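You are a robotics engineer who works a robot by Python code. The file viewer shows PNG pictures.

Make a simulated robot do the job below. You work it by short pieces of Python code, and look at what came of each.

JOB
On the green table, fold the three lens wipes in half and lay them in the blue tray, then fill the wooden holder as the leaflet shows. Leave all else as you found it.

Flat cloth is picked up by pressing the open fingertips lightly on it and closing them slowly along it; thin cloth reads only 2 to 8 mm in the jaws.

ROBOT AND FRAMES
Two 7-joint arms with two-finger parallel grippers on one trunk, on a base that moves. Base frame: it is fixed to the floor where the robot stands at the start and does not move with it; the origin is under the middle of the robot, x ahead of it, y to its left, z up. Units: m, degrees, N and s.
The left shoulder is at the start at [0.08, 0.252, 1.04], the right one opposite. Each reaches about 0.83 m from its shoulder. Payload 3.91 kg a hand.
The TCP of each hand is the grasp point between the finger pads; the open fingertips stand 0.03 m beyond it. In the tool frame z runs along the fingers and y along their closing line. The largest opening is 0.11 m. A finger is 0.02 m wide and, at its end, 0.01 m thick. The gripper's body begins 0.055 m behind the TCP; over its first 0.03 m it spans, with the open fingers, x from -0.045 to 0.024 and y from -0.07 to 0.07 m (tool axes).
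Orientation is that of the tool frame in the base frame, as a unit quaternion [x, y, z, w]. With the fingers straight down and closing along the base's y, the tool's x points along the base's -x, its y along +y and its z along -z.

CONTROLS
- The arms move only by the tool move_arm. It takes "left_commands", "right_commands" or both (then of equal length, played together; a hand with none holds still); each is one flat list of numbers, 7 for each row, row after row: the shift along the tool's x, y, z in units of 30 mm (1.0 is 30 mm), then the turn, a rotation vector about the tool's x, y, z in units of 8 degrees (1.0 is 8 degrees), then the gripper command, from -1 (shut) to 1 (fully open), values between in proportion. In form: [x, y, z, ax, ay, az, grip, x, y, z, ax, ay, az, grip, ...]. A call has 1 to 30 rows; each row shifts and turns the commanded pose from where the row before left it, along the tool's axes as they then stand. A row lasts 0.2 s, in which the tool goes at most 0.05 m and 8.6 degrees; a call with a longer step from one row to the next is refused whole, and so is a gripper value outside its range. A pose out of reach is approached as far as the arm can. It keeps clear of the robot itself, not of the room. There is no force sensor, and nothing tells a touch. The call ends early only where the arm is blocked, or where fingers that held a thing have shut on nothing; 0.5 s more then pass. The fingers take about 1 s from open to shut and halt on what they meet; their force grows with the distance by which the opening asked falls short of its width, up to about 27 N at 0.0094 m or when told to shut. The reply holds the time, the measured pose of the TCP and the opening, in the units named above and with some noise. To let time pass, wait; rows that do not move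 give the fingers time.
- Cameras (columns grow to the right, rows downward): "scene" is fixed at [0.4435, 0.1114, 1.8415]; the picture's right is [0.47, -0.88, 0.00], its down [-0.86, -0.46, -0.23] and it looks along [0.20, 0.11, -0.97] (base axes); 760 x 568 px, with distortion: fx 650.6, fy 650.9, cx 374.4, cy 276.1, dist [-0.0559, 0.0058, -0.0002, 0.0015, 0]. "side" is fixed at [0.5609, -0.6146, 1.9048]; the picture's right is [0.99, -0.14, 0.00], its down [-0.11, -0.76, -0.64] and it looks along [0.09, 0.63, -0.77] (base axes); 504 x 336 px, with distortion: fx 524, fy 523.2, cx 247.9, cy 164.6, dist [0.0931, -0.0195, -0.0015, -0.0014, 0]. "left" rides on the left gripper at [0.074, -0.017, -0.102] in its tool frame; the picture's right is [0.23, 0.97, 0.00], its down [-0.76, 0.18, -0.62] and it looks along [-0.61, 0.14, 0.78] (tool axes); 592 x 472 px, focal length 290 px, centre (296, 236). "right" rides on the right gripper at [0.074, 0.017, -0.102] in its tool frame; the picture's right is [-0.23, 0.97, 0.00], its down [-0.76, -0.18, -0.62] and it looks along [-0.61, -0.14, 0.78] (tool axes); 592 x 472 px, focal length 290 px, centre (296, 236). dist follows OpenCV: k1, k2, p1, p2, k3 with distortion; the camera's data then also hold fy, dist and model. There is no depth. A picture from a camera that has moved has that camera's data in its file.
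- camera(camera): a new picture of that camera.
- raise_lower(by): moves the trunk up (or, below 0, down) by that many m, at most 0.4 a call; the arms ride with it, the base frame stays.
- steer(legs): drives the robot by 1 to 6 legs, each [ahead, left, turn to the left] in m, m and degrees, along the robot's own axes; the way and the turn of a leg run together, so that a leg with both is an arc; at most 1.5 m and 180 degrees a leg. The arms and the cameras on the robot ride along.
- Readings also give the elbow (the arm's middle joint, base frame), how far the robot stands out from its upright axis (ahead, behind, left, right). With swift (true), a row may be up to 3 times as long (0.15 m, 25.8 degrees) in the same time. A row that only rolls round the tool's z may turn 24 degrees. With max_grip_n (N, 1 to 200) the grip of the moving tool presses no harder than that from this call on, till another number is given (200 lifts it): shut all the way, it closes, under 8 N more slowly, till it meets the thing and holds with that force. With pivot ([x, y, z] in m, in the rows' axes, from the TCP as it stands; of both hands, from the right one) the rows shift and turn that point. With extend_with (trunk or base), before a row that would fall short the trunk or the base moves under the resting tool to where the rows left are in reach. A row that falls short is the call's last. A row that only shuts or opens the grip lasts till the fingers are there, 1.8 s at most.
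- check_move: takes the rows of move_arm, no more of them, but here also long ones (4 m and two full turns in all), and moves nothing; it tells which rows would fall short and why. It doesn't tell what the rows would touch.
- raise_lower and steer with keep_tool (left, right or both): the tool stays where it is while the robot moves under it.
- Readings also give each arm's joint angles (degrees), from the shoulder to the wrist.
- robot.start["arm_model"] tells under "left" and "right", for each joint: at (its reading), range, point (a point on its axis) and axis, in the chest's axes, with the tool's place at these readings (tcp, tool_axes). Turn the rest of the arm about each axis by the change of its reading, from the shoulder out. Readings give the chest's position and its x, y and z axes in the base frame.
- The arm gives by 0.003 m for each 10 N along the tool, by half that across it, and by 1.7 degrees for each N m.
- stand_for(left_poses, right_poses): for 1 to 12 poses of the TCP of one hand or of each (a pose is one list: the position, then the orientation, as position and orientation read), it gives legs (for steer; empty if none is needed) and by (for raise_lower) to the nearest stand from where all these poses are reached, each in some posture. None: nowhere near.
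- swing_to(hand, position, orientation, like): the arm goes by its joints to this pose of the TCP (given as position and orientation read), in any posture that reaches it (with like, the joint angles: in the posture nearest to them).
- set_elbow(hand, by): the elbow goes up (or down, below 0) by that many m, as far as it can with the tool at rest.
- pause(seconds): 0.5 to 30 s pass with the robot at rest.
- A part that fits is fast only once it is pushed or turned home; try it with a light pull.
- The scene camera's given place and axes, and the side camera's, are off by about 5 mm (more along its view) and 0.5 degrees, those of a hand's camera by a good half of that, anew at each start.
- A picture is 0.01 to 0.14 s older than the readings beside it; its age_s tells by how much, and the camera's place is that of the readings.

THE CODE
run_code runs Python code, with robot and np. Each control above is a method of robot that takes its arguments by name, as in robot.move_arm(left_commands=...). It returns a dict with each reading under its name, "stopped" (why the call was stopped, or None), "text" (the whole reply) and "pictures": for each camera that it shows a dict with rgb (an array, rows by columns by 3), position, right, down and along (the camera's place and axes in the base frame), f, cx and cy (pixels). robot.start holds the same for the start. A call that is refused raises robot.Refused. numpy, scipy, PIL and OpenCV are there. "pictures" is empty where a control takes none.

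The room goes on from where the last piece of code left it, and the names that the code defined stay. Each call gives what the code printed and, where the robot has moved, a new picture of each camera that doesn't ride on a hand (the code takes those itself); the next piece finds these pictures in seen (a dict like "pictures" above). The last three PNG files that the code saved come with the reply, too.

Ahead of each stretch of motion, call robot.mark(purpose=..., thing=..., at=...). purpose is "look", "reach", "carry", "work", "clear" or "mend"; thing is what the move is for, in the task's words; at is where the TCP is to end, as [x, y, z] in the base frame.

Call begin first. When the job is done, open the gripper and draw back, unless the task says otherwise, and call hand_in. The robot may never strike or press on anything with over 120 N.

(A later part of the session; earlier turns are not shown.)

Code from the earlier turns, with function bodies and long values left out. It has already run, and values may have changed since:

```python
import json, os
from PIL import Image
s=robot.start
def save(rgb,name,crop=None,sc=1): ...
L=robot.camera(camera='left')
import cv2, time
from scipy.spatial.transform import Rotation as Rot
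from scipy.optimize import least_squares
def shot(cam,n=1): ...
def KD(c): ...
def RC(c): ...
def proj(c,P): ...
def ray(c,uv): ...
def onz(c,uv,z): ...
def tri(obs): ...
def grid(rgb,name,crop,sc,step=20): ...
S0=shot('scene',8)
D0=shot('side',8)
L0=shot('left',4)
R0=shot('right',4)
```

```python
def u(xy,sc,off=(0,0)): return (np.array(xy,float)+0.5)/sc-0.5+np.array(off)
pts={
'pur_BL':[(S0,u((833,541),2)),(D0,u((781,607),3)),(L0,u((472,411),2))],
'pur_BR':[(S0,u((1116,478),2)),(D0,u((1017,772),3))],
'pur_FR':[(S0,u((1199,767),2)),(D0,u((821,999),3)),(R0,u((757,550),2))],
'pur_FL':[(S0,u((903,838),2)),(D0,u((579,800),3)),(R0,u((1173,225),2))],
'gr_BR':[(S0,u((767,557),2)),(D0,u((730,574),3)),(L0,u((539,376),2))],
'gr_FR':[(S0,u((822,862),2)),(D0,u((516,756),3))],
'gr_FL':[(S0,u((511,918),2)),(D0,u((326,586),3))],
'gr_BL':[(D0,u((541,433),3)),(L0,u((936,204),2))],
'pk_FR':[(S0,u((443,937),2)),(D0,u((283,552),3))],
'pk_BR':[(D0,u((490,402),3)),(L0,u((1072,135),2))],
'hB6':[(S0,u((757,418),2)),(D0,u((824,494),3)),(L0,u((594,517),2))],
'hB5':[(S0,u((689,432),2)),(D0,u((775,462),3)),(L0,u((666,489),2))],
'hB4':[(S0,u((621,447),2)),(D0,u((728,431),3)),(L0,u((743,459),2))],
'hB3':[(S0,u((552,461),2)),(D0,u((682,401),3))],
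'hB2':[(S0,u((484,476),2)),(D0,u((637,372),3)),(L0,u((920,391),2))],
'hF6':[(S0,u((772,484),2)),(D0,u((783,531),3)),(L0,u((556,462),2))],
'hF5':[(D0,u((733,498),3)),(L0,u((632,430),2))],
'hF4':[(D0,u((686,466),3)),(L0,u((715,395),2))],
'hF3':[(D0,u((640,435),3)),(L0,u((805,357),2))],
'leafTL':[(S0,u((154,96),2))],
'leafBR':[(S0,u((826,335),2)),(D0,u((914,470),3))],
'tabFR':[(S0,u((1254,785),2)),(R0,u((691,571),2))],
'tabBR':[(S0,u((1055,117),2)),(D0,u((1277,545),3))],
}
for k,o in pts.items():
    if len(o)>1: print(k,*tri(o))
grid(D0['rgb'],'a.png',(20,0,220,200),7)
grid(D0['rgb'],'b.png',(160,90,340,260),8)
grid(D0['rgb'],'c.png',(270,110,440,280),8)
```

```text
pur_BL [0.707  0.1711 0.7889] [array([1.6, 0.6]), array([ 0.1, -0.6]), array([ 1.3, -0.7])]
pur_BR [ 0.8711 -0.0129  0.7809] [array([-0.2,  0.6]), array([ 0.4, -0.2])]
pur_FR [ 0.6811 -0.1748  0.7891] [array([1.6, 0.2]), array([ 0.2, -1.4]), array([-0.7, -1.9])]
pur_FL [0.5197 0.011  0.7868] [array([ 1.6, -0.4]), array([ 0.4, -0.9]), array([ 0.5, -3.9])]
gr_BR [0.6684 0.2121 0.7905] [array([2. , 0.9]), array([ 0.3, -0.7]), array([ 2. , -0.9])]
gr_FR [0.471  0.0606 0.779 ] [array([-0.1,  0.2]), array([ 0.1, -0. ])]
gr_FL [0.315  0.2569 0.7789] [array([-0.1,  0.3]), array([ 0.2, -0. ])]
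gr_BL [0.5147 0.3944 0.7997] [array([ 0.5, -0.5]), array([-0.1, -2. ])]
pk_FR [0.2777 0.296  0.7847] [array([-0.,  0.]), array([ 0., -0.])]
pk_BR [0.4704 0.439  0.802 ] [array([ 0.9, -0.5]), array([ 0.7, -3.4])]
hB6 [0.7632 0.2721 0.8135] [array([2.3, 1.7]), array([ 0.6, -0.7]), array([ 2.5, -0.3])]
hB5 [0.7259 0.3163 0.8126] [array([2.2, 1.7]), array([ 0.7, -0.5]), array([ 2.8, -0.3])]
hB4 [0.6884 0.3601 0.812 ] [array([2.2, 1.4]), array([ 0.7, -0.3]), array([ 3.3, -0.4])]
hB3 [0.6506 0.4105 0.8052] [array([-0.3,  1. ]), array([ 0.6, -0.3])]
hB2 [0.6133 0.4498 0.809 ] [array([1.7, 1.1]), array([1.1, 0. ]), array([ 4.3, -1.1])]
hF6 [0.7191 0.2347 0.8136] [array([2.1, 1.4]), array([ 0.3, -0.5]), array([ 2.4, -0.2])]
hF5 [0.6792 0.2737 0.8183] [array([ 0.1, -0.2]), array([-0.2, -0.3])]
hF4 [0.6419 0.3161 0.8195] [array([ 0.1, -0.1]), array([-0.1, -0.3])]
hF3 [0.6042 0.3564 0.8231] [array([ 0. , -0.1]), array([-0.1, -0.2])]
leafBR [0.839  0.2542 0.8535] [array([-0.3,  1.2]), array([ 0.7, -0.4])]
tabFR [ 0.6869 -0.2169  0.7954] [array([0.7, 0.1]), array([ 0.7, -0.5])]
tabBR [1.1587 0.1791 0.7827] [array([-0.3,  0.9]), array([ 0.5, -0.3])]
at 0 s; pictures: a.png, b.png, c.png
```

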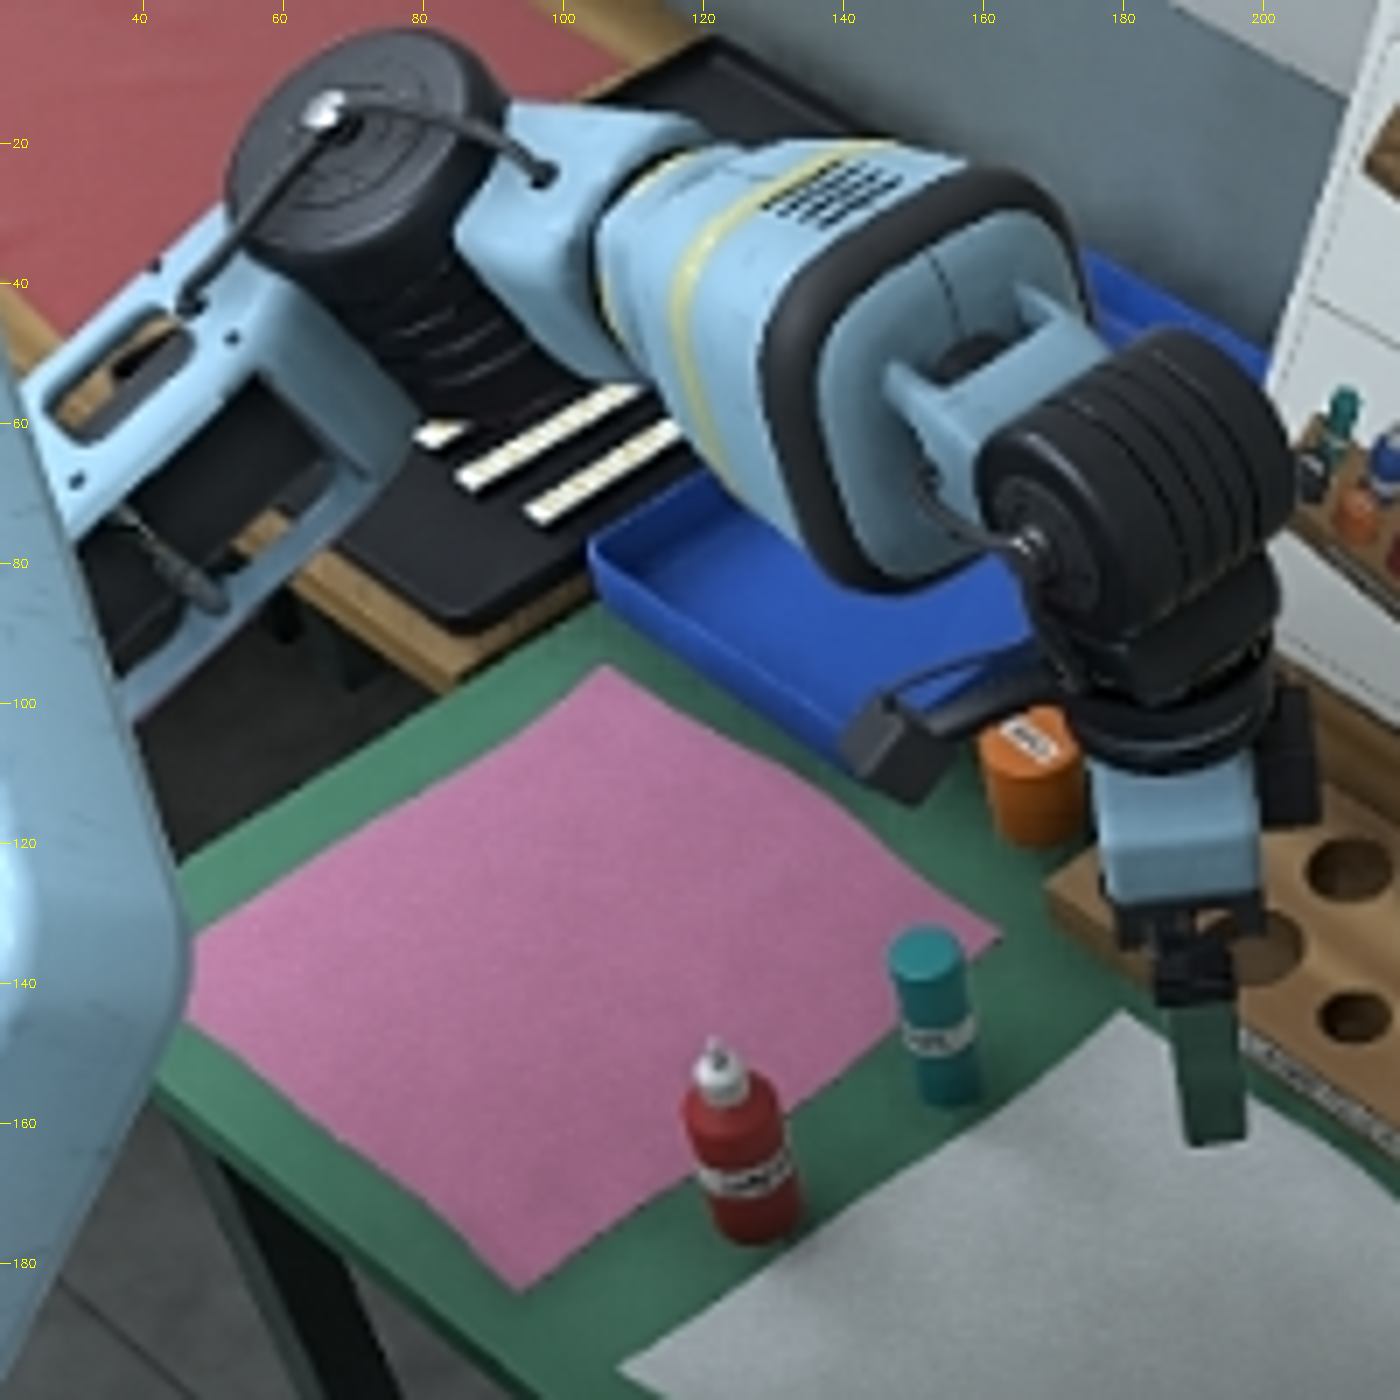

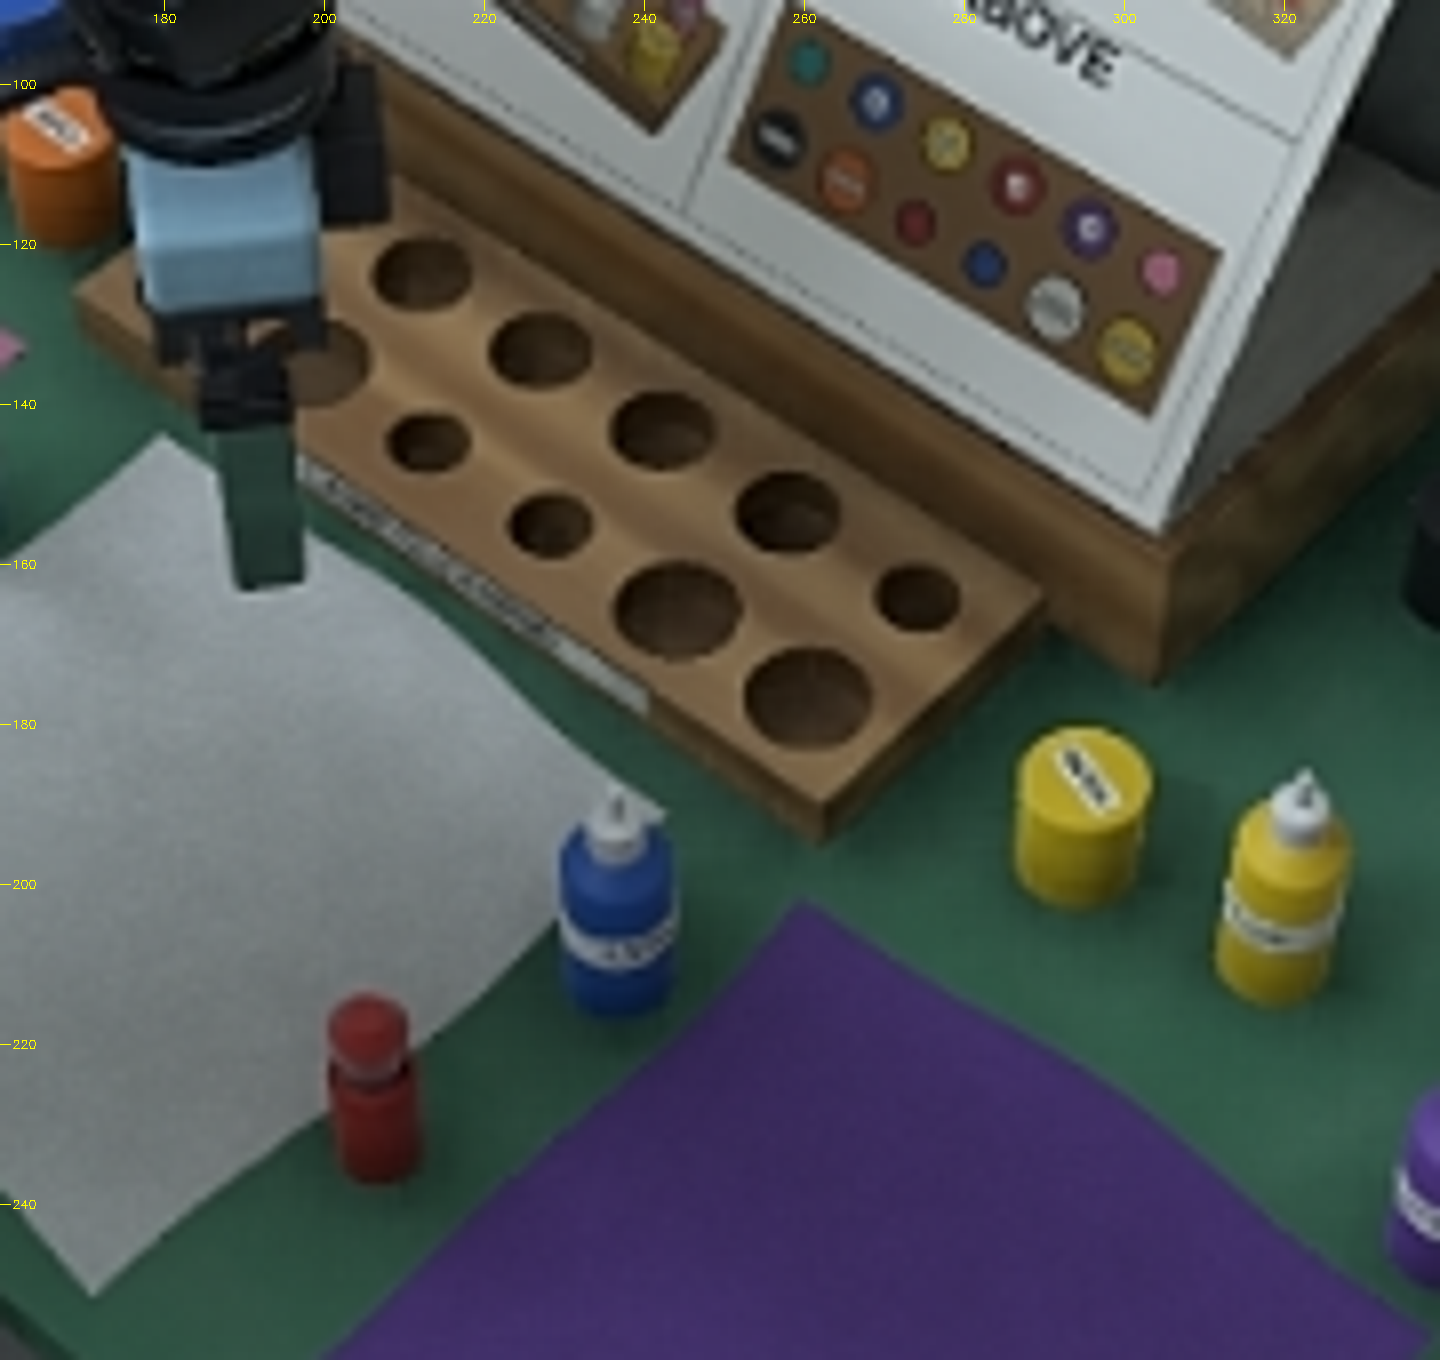

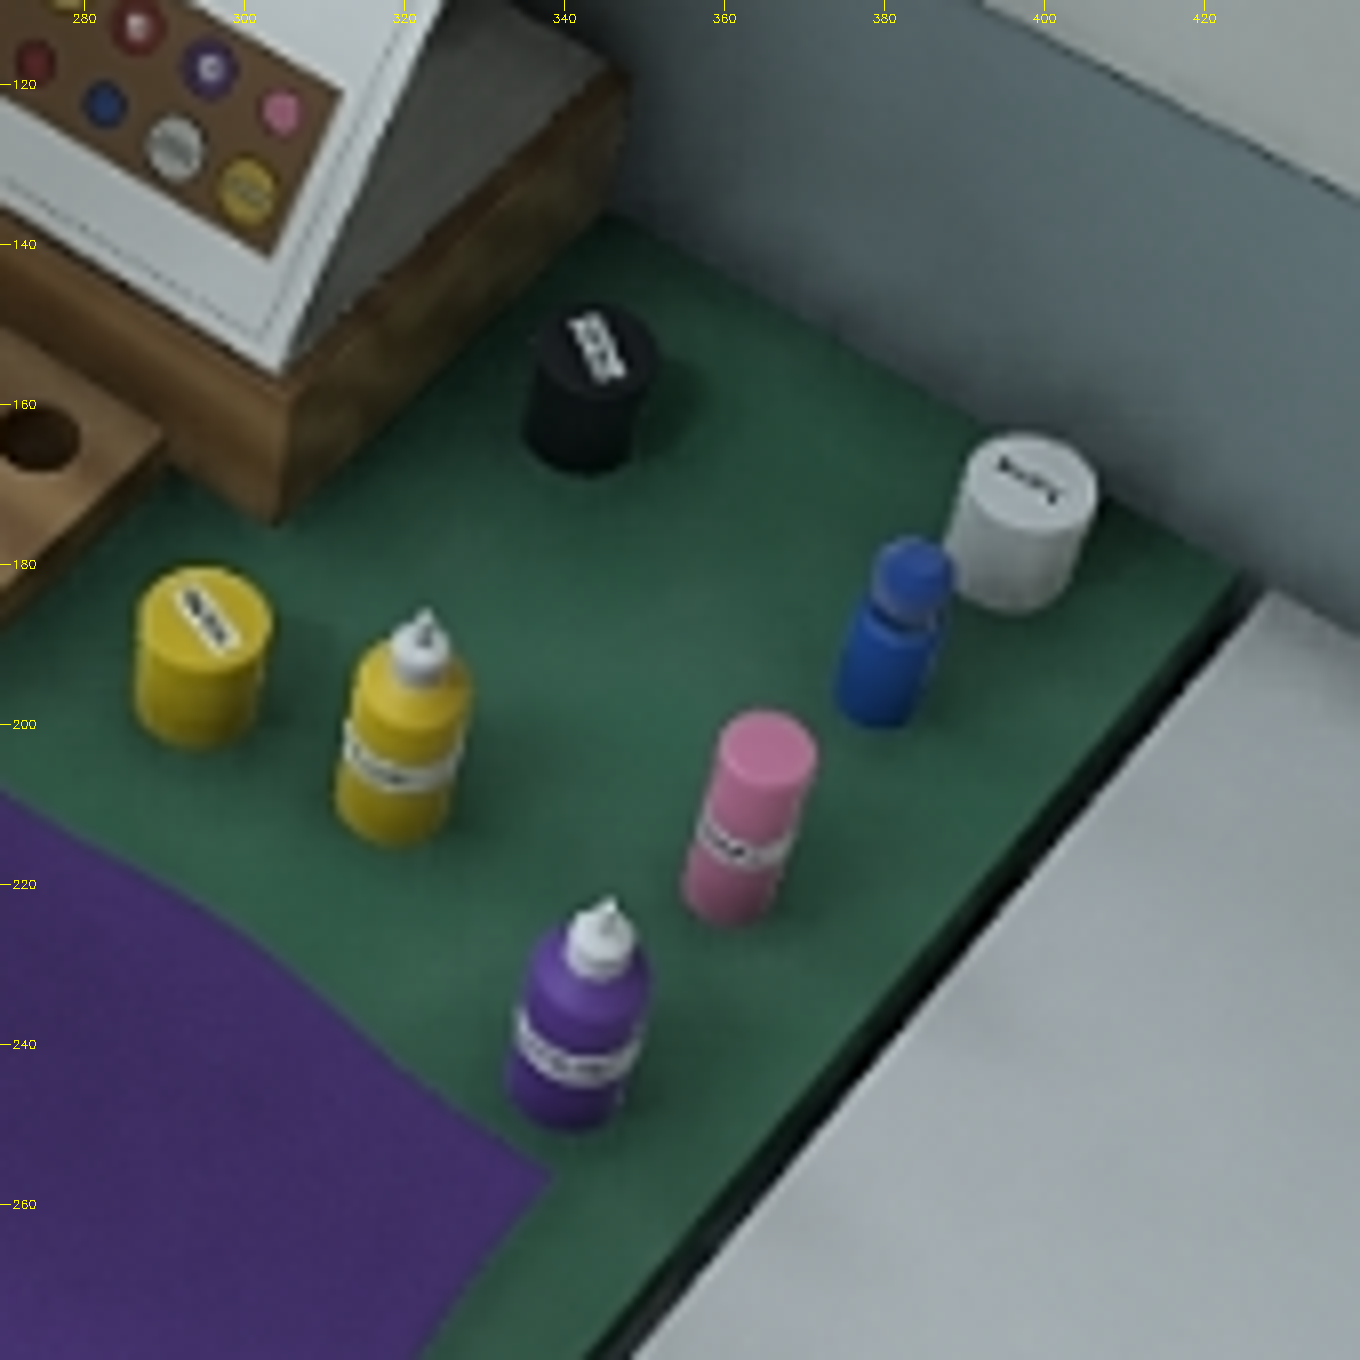

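```python
def adj(c,d):
    c2=dict(c); R=Rot.from_rotvec(d[3:6]).as_matrix()@RC(c)
    c2['position']=np.array(c['position'])+d[:3]; c2['right'],c2['down'],c2['along']=R
    return c2
obs={
'pur_BL':dict(S=u((833,541),2),D=u((803,898),8,(160,90)),L=u((472,411),2)),
'pur_BR':dict(S=u((790,992),5,(400,40)),D=u((555,1172),8,(270,110))),
'pur_FR':dict(S=u((1199,767),2),D=u((821,999),3),R=u((757,550),2)),
'pur_FL':dict(S=u((903,838),2),D=u((579,800),3),R=u((1173,225),2)),
'gr_BR':dict(S=u((767,557),2),D=u((668,815),8,(160,90)),L=u((539,376),2)),
'gr_FR':dict(S=u((822,862),2),D=u((93,1298),8,(160,90))),
'gr_FL':dict(S=u((511,918),2),D=u((615,1367),7,(20,0))),
'gr_BL':dict(D=u((163,432),8,(160,90)),L=u((936,204),2)),
'pk_FR':dict(S=u((443,937),2),D=u((520,1294),7,(20,0))),
'pk_BR':dict(D=u((1003,935),7,(20,0)),L=u((1072,135),2)),
'hB6':dict(S=u((757,418),2),D=u((918,598),8,(160,90)),L=u((594,517),2)),
'hB5':dict(S=u((689,432),2),D=u((788,512),8,(160,90)),L=u((666,489),2)),
'hB4':dict(S=u((621,447),2),D=u((662,430),8,(160,90)),L=u((743,459),2)),
'hB3':dict(S=u((552,461),2),D=u((540,350),8,(160,90))),
'hB2':dict(S=u((484,476),2),D=u((422,273),8,(160,90)),L=u((920,391),2)),
'hF6':dict(S=u((772,484),2),D=u((808,697),8,(160,90)),L=u((556,462),2)),
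'hF5':dict(D=u((678,610),8,(160,90)),L=u((632,430),2)),
'hF4':dict(D=u((551,525),8,(160,90)),L=u((715,395),2)),
'hF3':dict(D=u((429,442),8,(160,90)),L=u((805,357),2)),
'hcFR':dict(S=u((818,514),2),D=u((822,799),8,(160,90)),L=u((495,447),2)),
'hcFL':dict(D=u((74,292),8,(160,90)),L=u((1081,188),2)),
'leafBR':dict(S=u((826,335),2),D=u((1160,535),8,(160,90))),
'white':dict(S=u((531,177),5,(400,40)),D=u((1031,482),8,(270,110))),
'black':dict(S=u((170,367),5,(400,40)),D=u((597,348),8,(270,110))),
'yjar':dict(S=u((211,870),5,(400,40)),D=u((205,619),8,(270,110))),
'pinktube':dict(S=u((701,583),5,(400,40)),D=u((768,748),8,(270,110))),
'bvial':dict(S=u((597,340),5,(400,40)),D=u((914,568),8,(270,110))),
'rvial':dict(S=u((836,730),2),D=u((367,1023),8,(160,90)),L=u((309,185),2)),
'teal':dict(D=u((926,953),7,(20,0)),L=u((1071,37),2)),
'ybot':dict(S=u((441,745),5,(400,40)),D=u((427,612),8,(270,110))),
'pbot':dict(S=u((795,826),5,(400,40)),D=u((610,902),8,(270,110))),
'bbot':dict(S=u((826,595),2),D=u((617,790),8,(160,90)),L=u((410,405),2)),
'rbot':dict(S=u((444,813),2),D=u((713,1042),7,(20,0))),
}
cams0=dict(S=S0,D=D0,L=L0,R=R0); names=list(obs); ck='SDLR'
P0=np.array([tri([(cams0[c],p) for c,p in obs[n].items()])[0] for n in names])
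def res(x):
    cs={c:adj(cams0[c],x[6*i:6*i+6]) for i,c in enumerate(ck)}
    zt,zh=x[24:26]; P=x[26:].reshape(-1,3); r=[]
    for i,c in enumerate(ck):
        s=(0.005,0.5) if c in 'SD' else (0.004,0.35)
        r+=list(x[6*i:6*i+3]/s[0])+list(x[6*i+3:6*i+6]/np.radians(s[1]))
    for n,p in zip(names,P):
        for c,q in obs[n].items(): r+=list((proj(cs[c],p)[0]-q)/(0.35 if c in 'SD' else 0.6))
        if n[:3] in('pur','gr_','pk_'): r.append((p[2]-zt)/0.0007)
        if n[0]=='h': r.append((p[2]-zh)/0.0003)
    return np.array(r)
sol=least_squares(res,np.r_[np.zeros(24),0.79,0.815,P0.ravel()],loss='soft_l1')
x=sol.x; print(sol.cost,x[24:26]); 
for i,c in enumerate(ck): print(c,x[6*i:6*i+3]*1000,np.degrees(x[6*i+3:6*i+6]))
print('sd z',np.sqrt(np.linalg.inv(sol.jac.T@sol.jac)[24,24]))
PP=dict(zip(names,x[26:].reshape(-1,3)))
dS,dD=x[:6].copy(),x[6:12].copy()
Sa,Da,La=adj(S0,dS),adj(D0,dD),adj(L0,x[12:18])
TH=np.radians(40); U=np.array([np.cos(TH),np.sin(TH),0]); V=np.array([-np.sin(TH),np.cos(TH),0]); Z=np.array([0,0,1.])
T2B=np.array([U,V,Z]).T
def uvz(p): return np.array(p)@T2B
def B(u_,v_,z_): return T2B@np.array([u_,v_,z_])
for n in names: print(n,PP[n],uvz(PP[n]))
ZT=x[24]
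for n,q in dict(tray_BL=(5,335),tray_BR=(218,292),tray_FL=(36,674),tray_R=(268,580)).items(): print(n,uvz(onz(Sa,u(q,2),ZT+0.03)))
print('trayFL side',uvz(onz(Da,u((588,545),7,(20,0)),ZT+0.03)), tri([(Sa,u((38,672),2)),(Da,u((590,545),7,(20,0)))]))
print('pkBL',uvz(onz(Da,u((606,662),7,(20,0)),ZT)))
for n,q in dict(tabFR=(1254,785),tabBR=(1055,117),tabF=(240,1010),standFL=(330,474),standFR=(833,372)).items(): print(n,uvz(onz(Sa,u(q,2),ZT)))
print('tab left',uvz(onz(Da,u((180,862),7,(20,0)),ZT)),uvz(onz(Da,u((590,605),7,(20,0)),ZT)))
print('leafTR',[uvz(onz(Da,u((1056,148),3),z)) for z in (1.1,1.15,1.2)])
print('leafTL',[uvz(onz(Sa,u((154,96),2),z)) for z in (1.1,1.15,1.2)], 'leafBL',uvz(onz(Sa,u((312,443),2),0.862)))
print('leg foot',uvz(onz(Da,u((305,812),3),0)),uvz(onz(R0,u((660,218),2),0)))
```

```text
19.240260810487335 [0.7871 0.8118]
S [ 5.7924  1.8536 -1.8343] [ 0.2791 -0.1923  0.2256]
D [-2.0956 -0.6053 -0.216 ] [-0.0665 -0.2373  0.1134]
L [-0.2192  1.0168  1.9165] [-0.05   -0.2086  0.138 ]
R [-0.9961 -1.8958 -0.4918] [-0.0892  0.1062 -0.0681]
sd z 0.00406577338539408
pur_BL [0.71   0.1708 0.7872] [ 0.6537 -0.3256  0.7872]
pur_BR [ 0.8737 -0.014   0.7872] [ 0.6603 -0.5723  0.7872]
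pur_FR [ 0.6844 -0.1766  0.787 ] [ 0.4108 -0.5752  0.787 ]
pur_FL [0.5217 0.0088 0.7869] [ 0.4053 -0.3287  0.7869]
gr_BR [0.6715 0.2119 0.7871] [ 0.6507 -0.2693  0.7871]
gr_FR [0.4743 0.0565 0.7869] [ 0.3997 -0.2616  0.7869]
gr_FL [0.3194 0.2507 0.7871] [ 0.4058 -0.0133  0.7871]
gr_BL [0.5167 0.406  0.7871] [ 0.6568 -0.0211  0.7871]
pk_FR [0.2816 0.2903 0.7872] [0.4023 0.0414 0.7872]
pk_BR [0.471  0.4542 0.7871] [0.6528 0.0452 0.7871]
hB6 [0.7664 0.2728 0.8118] [ 0.7624 -0.2836  0.8118]
hB5 [0.7285 0.3166 0.8118] [ 0.7616 -0.2257  0.8118]
hB4 [0.6904 0.3599 0.8118] [ 0.7602 -0.1681  0.8118]
hB3 [0.6527 0.4042 0.8118] [ 0.7598 -0.1099  0.8118]
hB2 [0.6147 0.4472 0.8118] [ 0.7583 -0.0525  0.8118]
hF6 [0.7221 0.235  0.8118] [ 0.7042 -0.2841  0.8118]
hF5 [0.6843 0.2782 0.8118] [ 0.703  -0.2267  0.8118]
hF4 [0.6464 0.322  0.8118] [ 0.7021 -0.1688  0.8118]
hF3 [0.6088 0.3655 0.8118] [ 0.7013 -0.1113  0.8118]
hcFR [0.7186 0.191  0.8119] [ 0.6733 -0.3156  0.8119]
hcFL [0.4903 0.4573 0.8118] [0.6696 0.0351 0.8118]
leafBR [0.8411 0.2508 0.8572] [ 0.8055 -0.3485  0.8572]
white [1.0818 0.1929 0.8295] [ 0.9527 -0.5476  0.8295]
black [0.9565 0.2694 0.8304] [ 0.9059 -0.4084  0.8304]
yjar [0.8028 0.1753 0.8301] [ 0.7277 -0.3818  0.8301]
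pinktube [0.954  0.0782 0.8641] [ 0.7811 -0.5533  0.8641]
bvial [1.0219 0.1453 0.8547] [ 0.8762 -0.5455  0.8547]
rvial [0.5642 0.0968 0.8542] [ 0.4944 -0.2885  0.8542]
teal [0.4462 0.3719 0.8671] [ 0.5808 -0.0019  0.8671]
ybot [0.8555 0.1277 0.8846] [ 0.7374 -0.4521  0.8846]
pbot [0.885  0.0187 0.8829] [ 0.69   -0.5546  0.8829]
bbot [0.6463 0.1502 0.8853] [ 0.5916 -0.3003  0.8853]
rbot [0.3719 0.3173 0.8885] [0.4888 0.004  0.8885]
tray_BL [0.9645 0.3336 0.8171]
tray_BR [0.9652 0.1467 0.8171]
tray_FL [0.666  0.3279 0.8171]
tray_R [0.7053 0.1324 0.8171]
trayFL side [0.6733 0.3299 0.8171] (array([0.3049, 0.6736, 0.8269]), [array([ 0.6, -1.1]), array([-0.7,  0.1])])
pkBL [0.6473 0.2952 0.7871]
tabFR [ 0.388  -0.6153  0.7871]
tabBR [ 1.0007 -0.6092  0.7871]
tabF [0.3777 0.2066 0.7871]
standFL [0.7947 0.0793 0.7871]
standFR [ 0.799  -0.3577  0.7871]
tab left [0.4523 0.327  0.7871] [0.6661 0.3295 0.7871]
leafTR [array([ 0.9733, -0.3341,  1.1   ]), array([ 0.9148, -0.3649,  1.15  ]), array([ 0.8564, -0.3958,  1.2   ])]
leafTL [array([0.9603, 0.0786, 1.1   ]), array([0.9235, 0.0596, 1.15  ]), array([0.8868, 0.0407, 1.2   ])] leafBL [0.7961 0.0703 0.862 ]
leg foot [ 0.4151  0.2839 -0.    ] [ 0.4326 -0.5769  0.    ]
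at 0 s; pictures: none, as the robot has not moved
```

```python
TH=np.radians(40.65); U=np.array([np.cos(TH),np.sin(TH),0]); V=np.array([-np.sin(TH),np.cos(TH),0]); T2B=np.array([U,V,Z]).T
for n in names: print(n,uvz(PP[n]))
g=(255*(S0['rgb']/255.)**0.5).astype(np.uint8)
im=g.copy()
for xx in np.arange(-0.1,0.6,0.1):
  for yy in np.arange(-0.5,0.51,0.1):
    q=proj(Sa,[xx,yy,0])[0]
    if 0<q[0]<760 and 400<q[1]<568: cv2.circle(im,tuple(int(a) for a in q),1,(255,255,0),-1); 
save(im,'a.png',(100,400,620,568),3)
g=(255*(D0['rgb']/255.)**0.5).astype(np.uint8)
save(g,'b.png',(0,100,220,336),5)
def ori(yaw=0,tilt=0,roll=0):
    # yaw (deg) about z from table-forward; tilt>0: fingers point forward
    R0_=np.array([[-1,0,0],[0,1,0],[0,0,-1.]])
    return Rot.from_rotvec(Z*(TH+np.radians(yaw)))*Rot.from_rotvec([0,-np.radians(tilt),0])*Rot.from_rotvec([np.radians(roll),0,0])*Rot.from_matrix(R0_)
def pose(p,R): return [float(a) for a in list(p)+list(R.as_quat())]
print(ori(0,30).as_matrix())
for tl in (0,20,35):
    r=robot.stand_for(left_poses=[pose(B(0.915,0.28,0.825),ori(0,tl)),pose(B(0.915,0.17,0.97),ori(0,tl))],right_poses=[pose(B(0.715,0.28,0.825),ori(0,tl)),pose(B(0.715,0.17,0.97),ori(0,tl))])
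    print(tl,r['text'])
for vv in (0.16,-0.15,-0.46):
    r=robot.stand_for(left_poses=[pose(B(0.63,vv,0.817),ori(0,0)),pose(B(0.63,vv,1.05),ori(0,0))],right_poses=[pose(B(0.43,vv,0.817),ori(0,0)),pose(B(0.43,vv,1.05),ori(0,0))])
    print(vv,r['text'])
```

```text
pur_BL [ 0.65   -0.333   0.7872]
pur_BR [ 0.6537 -0.5798  0.7872]
pur_FR [ 0.4043 -0.5799  0.787 ]
pur_FL [ 0.4016 -0.3332  0.7869]
gr_BR [ 0.6476 -0.2767  0.7871]
gr_FR [ 0.3967 -0.2661  0.7869]
gr_FL [ 0.4056 -0.0179  0.7871]
gr_BL [ 0.6565 -0.0286  0.7871]
pk_FR [0.4028 0.0368 0.7872]
pk_BR [0.6533 0.0378 0.7871]
hB6 [ 0.7591 -0.2923  0.8118]
hB5 [ 0.759  -0.2343  0.8118]
hB4 [ 0.7583 -0.1767  0.8118]
hB3 [ 0.7585 -0.1185  0.8118]
hB2 [ 0.7577 -0.0611  0.8118]
hF6 [ 0.7009 -0.2921  0.8118]
hF5 [ 0.7004 -0.2347  0.8118]
hF4 [ 0.7002 -0.1767  0.8118]
hF3 [ 0.7    -0.1193  0.8118]
hcFR [ 0.6697 -0.3232  0.8119]
hcFL [0.6699 0.0275 0.8118]
leafBR [ 0.8015 -0.3576  0.8572]
white [ 0.9464 -0.5584  0.8295]
black [ 0.9012 -0.4187  0.8304]
yjar [ 0.7233 -0.39    0.8301]
pinktube [ 0.7748 -0.5622  0.8641]
bvial [ 0.87   -0.5555  0.8547]
rvial [ 0.4911 -0.2941  0.8542]
teal [ 0.5808 -0.0085  0.8671]
ybot [ 0.7322 -0.4604  0.8846]
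pbot [ 0.6836 -0.5624  0.8829]
bbot [ 0.5882 -0.307   0.8853]
rbot [ 0.4888 -0.0016  0.8885]
[[-0.6571 -0.6514  0.3794]
 [-0.5642  0.7587  0.3257]
 [-0.5    -0.     -0.866 ]]
0 legs: [[-0.075, 0.75, 0.0], [0.0, 0.0, -15.0]]
by: 0.0
20 legs: [[-0.075, 0.75, 0.0], [0.0, 0.0, -30.0]]
by: 0.1
35 legs: [[-0.075, 0.75, 0.0], [0.0, 0.0, -30.0]]
by: 0.1
0.16 legs: [[-0.15, 0.3, 0.0]]
by: 0.0
-0.15 legs: [[0.075, 0.075, 0.0]]
by: 0.0
-0.46 legs: [[0.225, -0.15, 0.0]]
by: 0.0
at 0 s; pictures: scene, side, a.png, b.png
```

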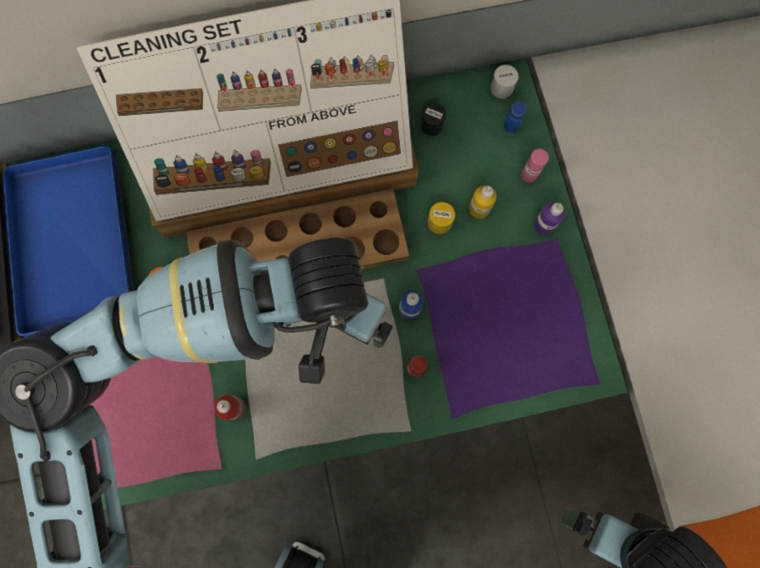

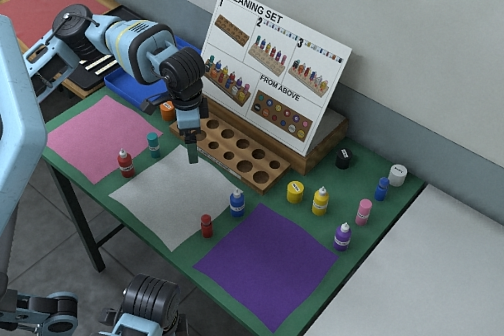

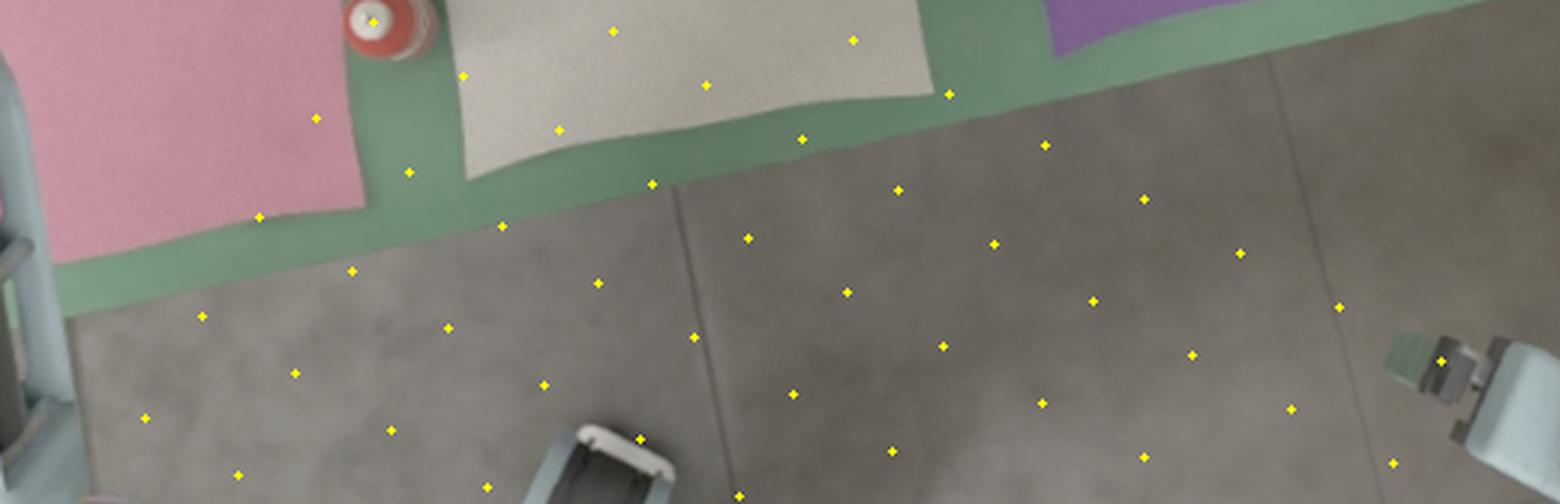

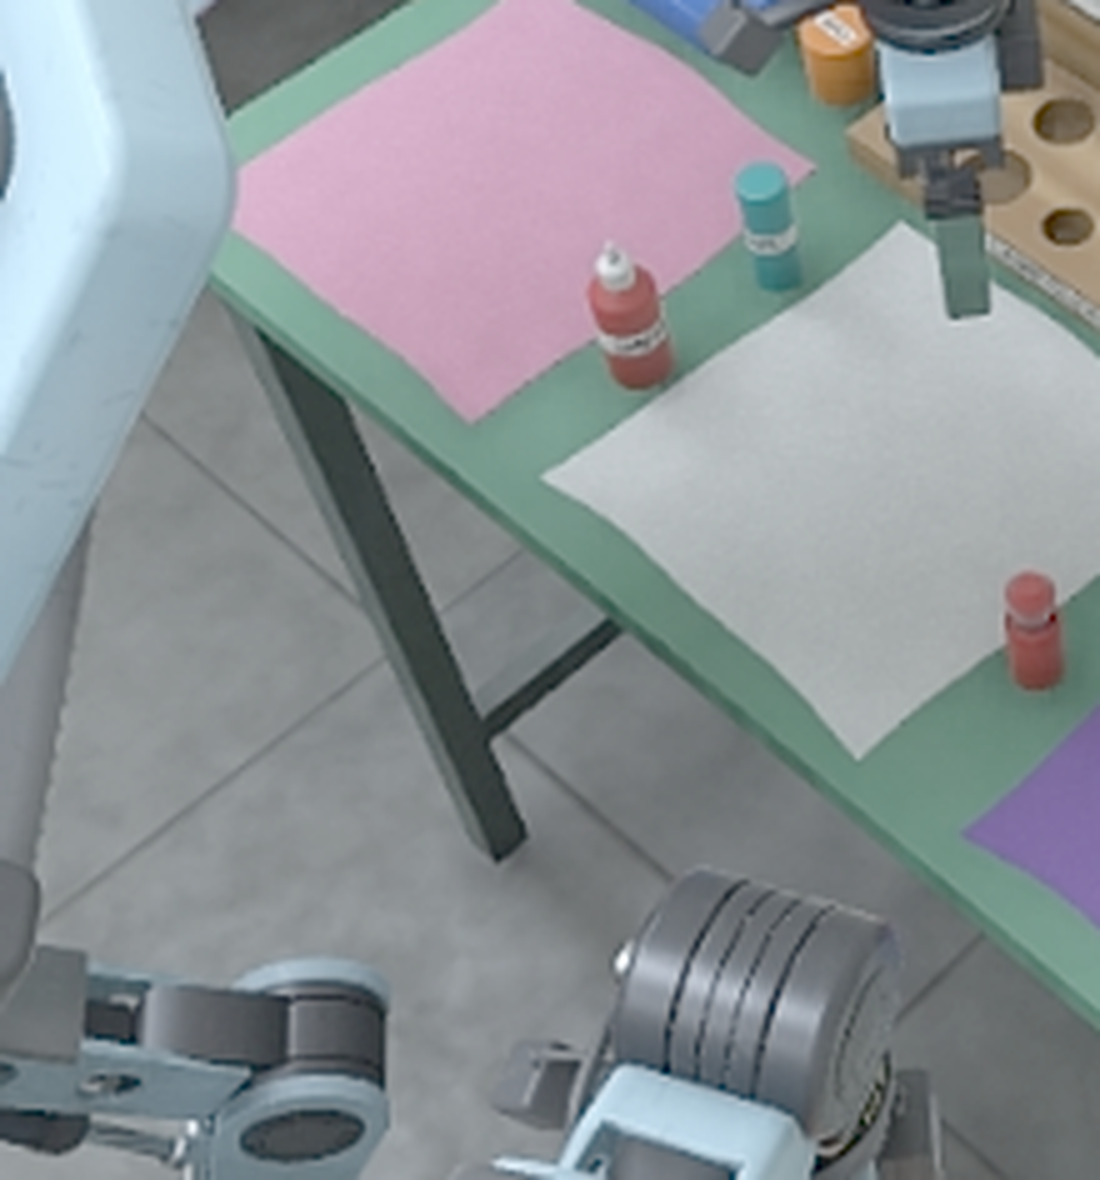

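```python
AM=robot.start['arm_model']
def fk(side,q):
    m=AM[side]; R=np.eye(3); t=np.zeros(3); pts=[]
    for i in range(7):
        p=np.array(m['point'][i]); a=np.array(m['axis'][i]); a=a/np.linalg.norm(a)
        pts.append(R@p+t)
        Ri=Rot.from_rotvec(a*np.radians(q[i]-m['at'][i])).as_matrix()
        t=t+R@(p-Ri@p); R=R@Ri
    return R@np.array(m['tcp'])+t, R@np.array(m['tool_axes']).T, np.array(pts)
CH=np.array(s['chest position']); CA=np.array(s['chest axes']).T
for side in('left','right'):
    p,R,pts=fk(side,s[side+'_joint angles']); print(CH+CA@p,(CA@R).round(2),CH+pts@CA.T)
    print(np.linalg.norm(pts[3]-pts[1]),np.linalg.norm(pts[5]-pts[3]),np.linalg.norm(p-pts[5]))
def ik(side,P,R,stand,q0=None,ch=None,ca=None,w=0.02):
    # stand=(u,v,delta)
    ch=CH if ch is None else ch; ca=CA if ca is None else ca
    Rb=Rot.from_rotvec(Z*(TH+np.radians(stand[2]))).as_matrix(); o=B(stand[0],stand[1],0)+Rb@ch; A=Rb@ca
    Pc=A.T@(P-o); Rc=A.T@R.as_matrix()
    q0=np.array(AM[side]['at'] if q0 is None else q0,float); rg=np.array(AM[side]['range'])
    def f(q):
        p,Rr,pts=fk(side,q)
        return np.r_[(p-Pc)*1000,Rot.from_matrix(Rr@Rc.T).as_rotvec()*300,(q-q0)*w]
    r=least_squares(f,np.clip(q0,rg[:,0]+3,rg[:,1]-3),bounds=(rg[:,0]+2,rg[:,1]-2))
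    p,Rr,pts=fk(side,r.x)
    return r.x,np.linalg.norm(r.fun[:6]),uvz(o+pts@A.T)
for st,tl in [((0.15,0.5,-23),0),((0.2,0.5,-23),0),((0.22,0.5,-23),0),((0.15,0.5,-23),15),((0.2,0.5,-23),10),((0.2,0.42,-15),10)]:
    print(st,tl)
    for vv,zz in((0.17,0.96),(0.29,0.83)):
        for side,uu in(('left',0.915),('right',0.715)):
            q,e,pts=ik(side,B(uu,vv,zz),ori(0,tl),st); print('  ',side,q.round(0),round(e,1),pts[3].round(2))
print('wood corner',uvz(onz(Da,u((452,692),7,(20,0)),0.79)),uvz(onz(Da,u((0,290),7,(20,0)),0.79)))
```

```text
[0.5502 0.2191 1.023 ] [[-1.    0.    0.01]
 [ 0.    1.    0.  ]
 [-0.01  0.   -1.  ]] [[0.0806 0.182  1.0405]
 [0.0806 0.252  1.0405]
 [0.1506 0.3134 1.0765]
 [0.3327 0.4332 1.1643]
 [0.4158 0.3774 1.1872]
 [0.549  0.2185 1.2131]
 [0.5493 0.2187 1.158 ]]
0.3342074954147035 0.3086496565917188 0.19004357395345078
[ 0.4671 -0.2332  0.9461] [[-1.    0.    0.01]
 [ 0.    1.    0.  ]
 [-0.01  0.   -1.  ]] [[ 0.0806 -0.182   1.0405]
 [ 0.0806 -0.252   1.0405]
 [ 0.1411 -0.3302  1.0545]
 [ 0.3052 -0.4937  1.0929]
 [ 0.3743 -0.4198  1.111 ]
 [ 0.4657 -0.2338  1.1361]
 [ 0.4661 -0.2336  1.0811]]
0.3341175098626011 0.30858231977113115 0.1899603642836717
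(0.15, 0.5, -23) 0
   left [ 132.  -14.  -97.   11.  -81.   83. -133.] 135.2 [0.57 0.48 1.09]
   right [ 135.    8.  -91.   51.  -82.   98. -160.] 0.0 [0.42 0.09 1.1 ]
   left [ 123.   -7. -104.   11.  -77.   80. -140.] 66.1 [0.6  0.51 1.03]
   right [ 124.   -1.  -95.   57.  -87.   86. -145.] 0.0 [0.45 0.14 1.04]
(0.2, 0.5, -23) 0
   left [ 134.  -16. -101.   11.  -75.   86. -130.] 104.6 [0.61 0.47 1.09]
   right [ 135.   19.  -89.   72.  -81.   97. -149.] 0.0 [0.44 0.04 1.11]
   left [ 123.   -9. -106.   11.  -75.   83. -137.] 31.8 [0.64 0.5  1.03]
   right [ 124.    7.  -95.   76.  -88.   86. -135.] 0.0 [0.48 0.09 1.04]
(0.22, 0.5, -23) 0
   left [ 134.  -17. -102.   11.  -74.   87. -129.] 92.8 [0.62 0.46 1.09]
   right [ 135.   22.  -89.   78.  -80.   97. -146.] 0.0 [0.45 0.03 1.11]
   left [ 123.  -10. -106.   11.  -74.   85. -136.] 18.5 [0.66 0.49 1.03]
   right [ 124.   10.  -95.   82.  -88.   86. -131.] 0.0 [0.49 0.08 1.04]
(0.15, 0.5, -23) 15
   left [ 133.  -16. -106.   11.  -82.   75. -130.] 104.6 [0.56 0.47 1.08]
   right [ 135.   19.  -90.   72.  -89.   84. -149.] 0.0 [0.39 0.04 1.1 ]
   left [ 123.   -9. -110.   11.  -81.   71. -136.] 32.9 [0.59 0.5  1.03]
   right [ 125.    7.  -96.   75.  -98.   74. -133.] 0.0 [0.43 0.1  1.04]
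(0.2, 0.5, -23) 10
   left [ 134.  -18. -107.   11.  -77.   81. -129.] 84.8 [0.6  0.46 1.09]
   right [ 135.   24.  -89.   82.  -86.   89. -144.] 0.0 [0.42 0.02 1.1 ]
   left [ 123.  -11. -110.   11.  -78.   78. -135.] 10.0 [0.63 0.49 1.03]
   right [ 125.   12.  -96.   86.  -96.   79. -128.] 0.0 [0.47 0.07 1.04]
(0.2, 0.42, -15) 10
   left [ 135.  -21. -107.   11.  -75.   82. -134.] 69.2 [0.59 0.42 1.09]
   right [ 136.   28.  -89.   94.  -86.   90. -129.] 0.0 [ 0.47 -0.05  1.11]
   left [ 123.  -13. -109.   11.  -78.   78. -140.] 1.4 [0.62 0.46 1.03]
   right [ 125.   13.  -96.   92.  -98.   80. -115.] 0.0 [0.52 0.03 1.05]
wood corner [0.5927 0.3189 0.79  ] [0.6261 0.6956 0.79  ]
at 0 s; pictures: none, as the robot has not moved
```

```python
for st,tl in [((0.18,0.26,-23),0),((0.2,0.24,-23),0),((0.2,0.2,-18),0),((0.15,0.26,-23),10),((0.18,0.24,-23),10),((0.15,0.22,-20),15)]:
    print(st,tl)
    for vv,zz in((0.18,0.96),(0.29,0.83)):
        for side,uu in(('left',0.915),('right',0.715)):
            q,e,pts=ik(side,B(uu,vv,zz),ori(0,tl),st); print('  ',side,q.round(0),round(e,1),pts[3].round(2))
print('pick')
for st,v0 in [((0.0,0.26,-23),0.163),((0.0,0.0,-23),-0.147),((0.0,-0.25,-23),-0.456),((0.0,0.0,-40.65),-0.147),((0.1,0.26,-23),0.163),((0.18,0.26,-23),0.163)]:
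    print(st)
    for du,zz in((0,0.817),(0.05,1.03)):
        for side,uu in(('left',0.63),('right',0.43)):
            q,e,pts=ik(side,B(uu+du,v0,zz),ori(0,0),st); print('  ',side,q.round(0),round(e,1),pts[3].round(2))
```

```text
(0.18, 0.26, -23) 0
   left [ 136.    8. -105.   25.  -73.   96. -141.] 0.1 [0.66 0.35 1.11]
   right [ 136.  -15.  -88.   53.  -79.   96. -134.] 0.0 [ 0.48 -0.02  1.11]
   left [ 130.   33. -108.   58.  -78.   80. -133.] 0.0 [0.68 0.49 1.06]
   right [ 120.  -21.  -90.   58.  -93.   85. -124.] 40.0 [0.49 0.02 1.02]
(0.2, 0.24, -23) 0
   left [ 139.   19. -105.   47.  -73.   94. -131.] 0.0 [0.69 0.39 1.12]
   right [ 137.  -14.  -88.   59.  -78.   96. -129.] 0.0 [ 0.5  -0.04  1.11]
   left [ 132.   39. -109.   68.  -79.   80. -130.] 0.0 [0.7  0.5  1.07]
   right [ 120.  -21.  -90.   63.  -94.   85. -119.] 43.3 [ 0.51 -0.    1.02]
(0.2, 0.2, -18) 0
   left [ 139.   15. -104.   43.  -73.   94. -136.] 0.0 [0.68 0.37 1.12]
   right [ 137.  -13.  -88.   61.  -78.   95. -123.] 0.0 [ 0.52 -0.06  1.12]
   left [ 131.   35. -108.   64.  -78.   80. -135.] 0.0 [0.68 0.48 1.07]
   right [ 120.  -21.  -90.   61.  -94.   85. -116.] 42.6 [ 0.53 -0.02  1.02]
(0.15, 0.26, -23) 10
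   left [ 137.   10. -107.   29.  -78.   87. -139.] 0.0 [0.63 0.36 1.11]
   right [ 137.  -14.  -90.   55.  -85.   88. -134.] 0.0 [ 0.45 -0.02  1.11]
   left [ 131.   33. -110.   60.  -84.   73. -131.] 0.0 [0.65 0.49 1.07]
   right [ 120.  -21.  -90.   58. -102.   80. -123.] 38.6 [0.46 0.02 1.02]
(0.18, 0.24, -23) 10
   left [ 141.   21. -107.   53.  -79.   86. -127.] 0.0 [0.67 0.41 1.13]
   right [ 138.  -12.  -89.   64.  -85.   88. -126.] 0.0 [ 0.48 -0.05  1.12]
   left [ 133.   40. -110.   73.  -87.   72. -125.] 0.0 [0.68 0.51 1.07]
   right [ 120.  -21.  -90.   64. -103.   81. -117.] 37.2 [ 0.49 -0.    1.02]
(0.15, 0.22, -20) 15
   left [ 139.   16. -107.   44.  -81.   82. -133.] 0.0 [0.63 0.38 1.12]
   right [ 138.  -13.  -90.   61.  -88.   85. -125.] 0.0 [ 0.46 -0.05  1.12]
   left [ 131.   36. -110.   65.  -89.   69. -129.] 0.0 [0.64 0.49 1.07]
   right [ 119.  -21.  -90.   61. -108.   78. -117.] 40.5 [ 0.47 -0.01  1.02]
pick
(0.0, 0.26, -23)
   left [ 131.   24. -108.   74.  -79.   77. -109.] 0.0 [0.5  0.44 1.07]
   right [ 123.    1.  -95.   93.  -90.   85. -111.] 0.0 [ 0.29 -0.11  1.04]
   left [ 145.   14. -103.   45.  -70.  100. -127.] 0.0 [0.48 0.39 1.16]
   right [ 143.   -6.  -84.   69.  -73.  101. -125.] 0.0 [ 0.28 -0.07  1.15]
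(0.0, 0.0, -23)
   left [ 129.   15. -108.   64.  -78.   78. -110.] 0.0 [0.5  0.13 1.06]
   right [ 123.    9.  -95.   97.  -91.   85. -115.] 0.0 [ 0.27 -0.41  1.04]
   left [ 142.   -1. -103.   20.  -71.  103. -135.] 0.1 [0.45 0.04 1.14]
   right [ 143.    1.  -84.   74.  -73.  101. -128.] 0.0 [ 0.27 -0.37  1.15]
(0.0, -0.25, -23)
   left [ 127.    2. -107.   46.  -76.   80. -115.] 0.0 [ 0.47 -0.19  1.05]
   right [ 123.   17.  -96.  100.  -91.   85. -120.] 0.0 [ 0.25 -0.7   1.04]
   left [ 141.  -10. -103.   11.  -71.  101. -136.] 27.0 [ 0.42 -0.25  1.13]
   right [ 142.    9.  -85.   77.  -74.  102. -132.] 0.0 [ 0.26 -0.66  1.15]
(0.0, 0.0, -40.65)
   left [ 134.   46. -111.   90.  -82.   76.  -98.] 0.0 [0.56 0.15 1.08]
   right [ 123.  -15.  -96.   76.  -89.   84. -130.] 0.0 [ 0.21 -0.36  1.04]
   left [ 151.   39. -106.   67.  -72.  100. -113.] 0.0 [0.54 0.12 1.16]
   right [ 149.  -21.  -90.   53.  -66.   95. -145.] 16.9 [ 0.2  -0.31  1.17]
(0.1, 0.26, -23)
   left [ 133.   28. -108.   98.  -83.   75.  -89.] 0.0 [0.6  0.46 1.08]
   right [123.   6. -95. 115. -93.  86. -94.] 0.0 [ 0.38 -0.14  1.03]
   left [ 151.   24. -102.   78.  -66.   95. -105.] 0.0 [0.58 0.45 1.18]
   right [ 146.    4.  -81.   96.  -67.   97. -108.] 0.0 [ 0.36 -0.12  1.17]
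(0.18, 0.26, -23)
   left [ 133.   27. -107.  112.  -87.   75.  -74.] 0.0 [0.68 0.46 1.08]
   right [121.   7. -95. 131. -95.  87. -79.] 0.0 [ 0.46 -0.14  1.02]
   left [ 155.   27. -101.   95.  -62.   91.  -91.] 0.0 [0.65 0.47 1.2 ]
   right [149.   9. -79. 112. -61.  93. -96.] 0.0 [ 0.42 -0.14  1.19]
at 0 s; pictures: none, as the robot has not moved
```

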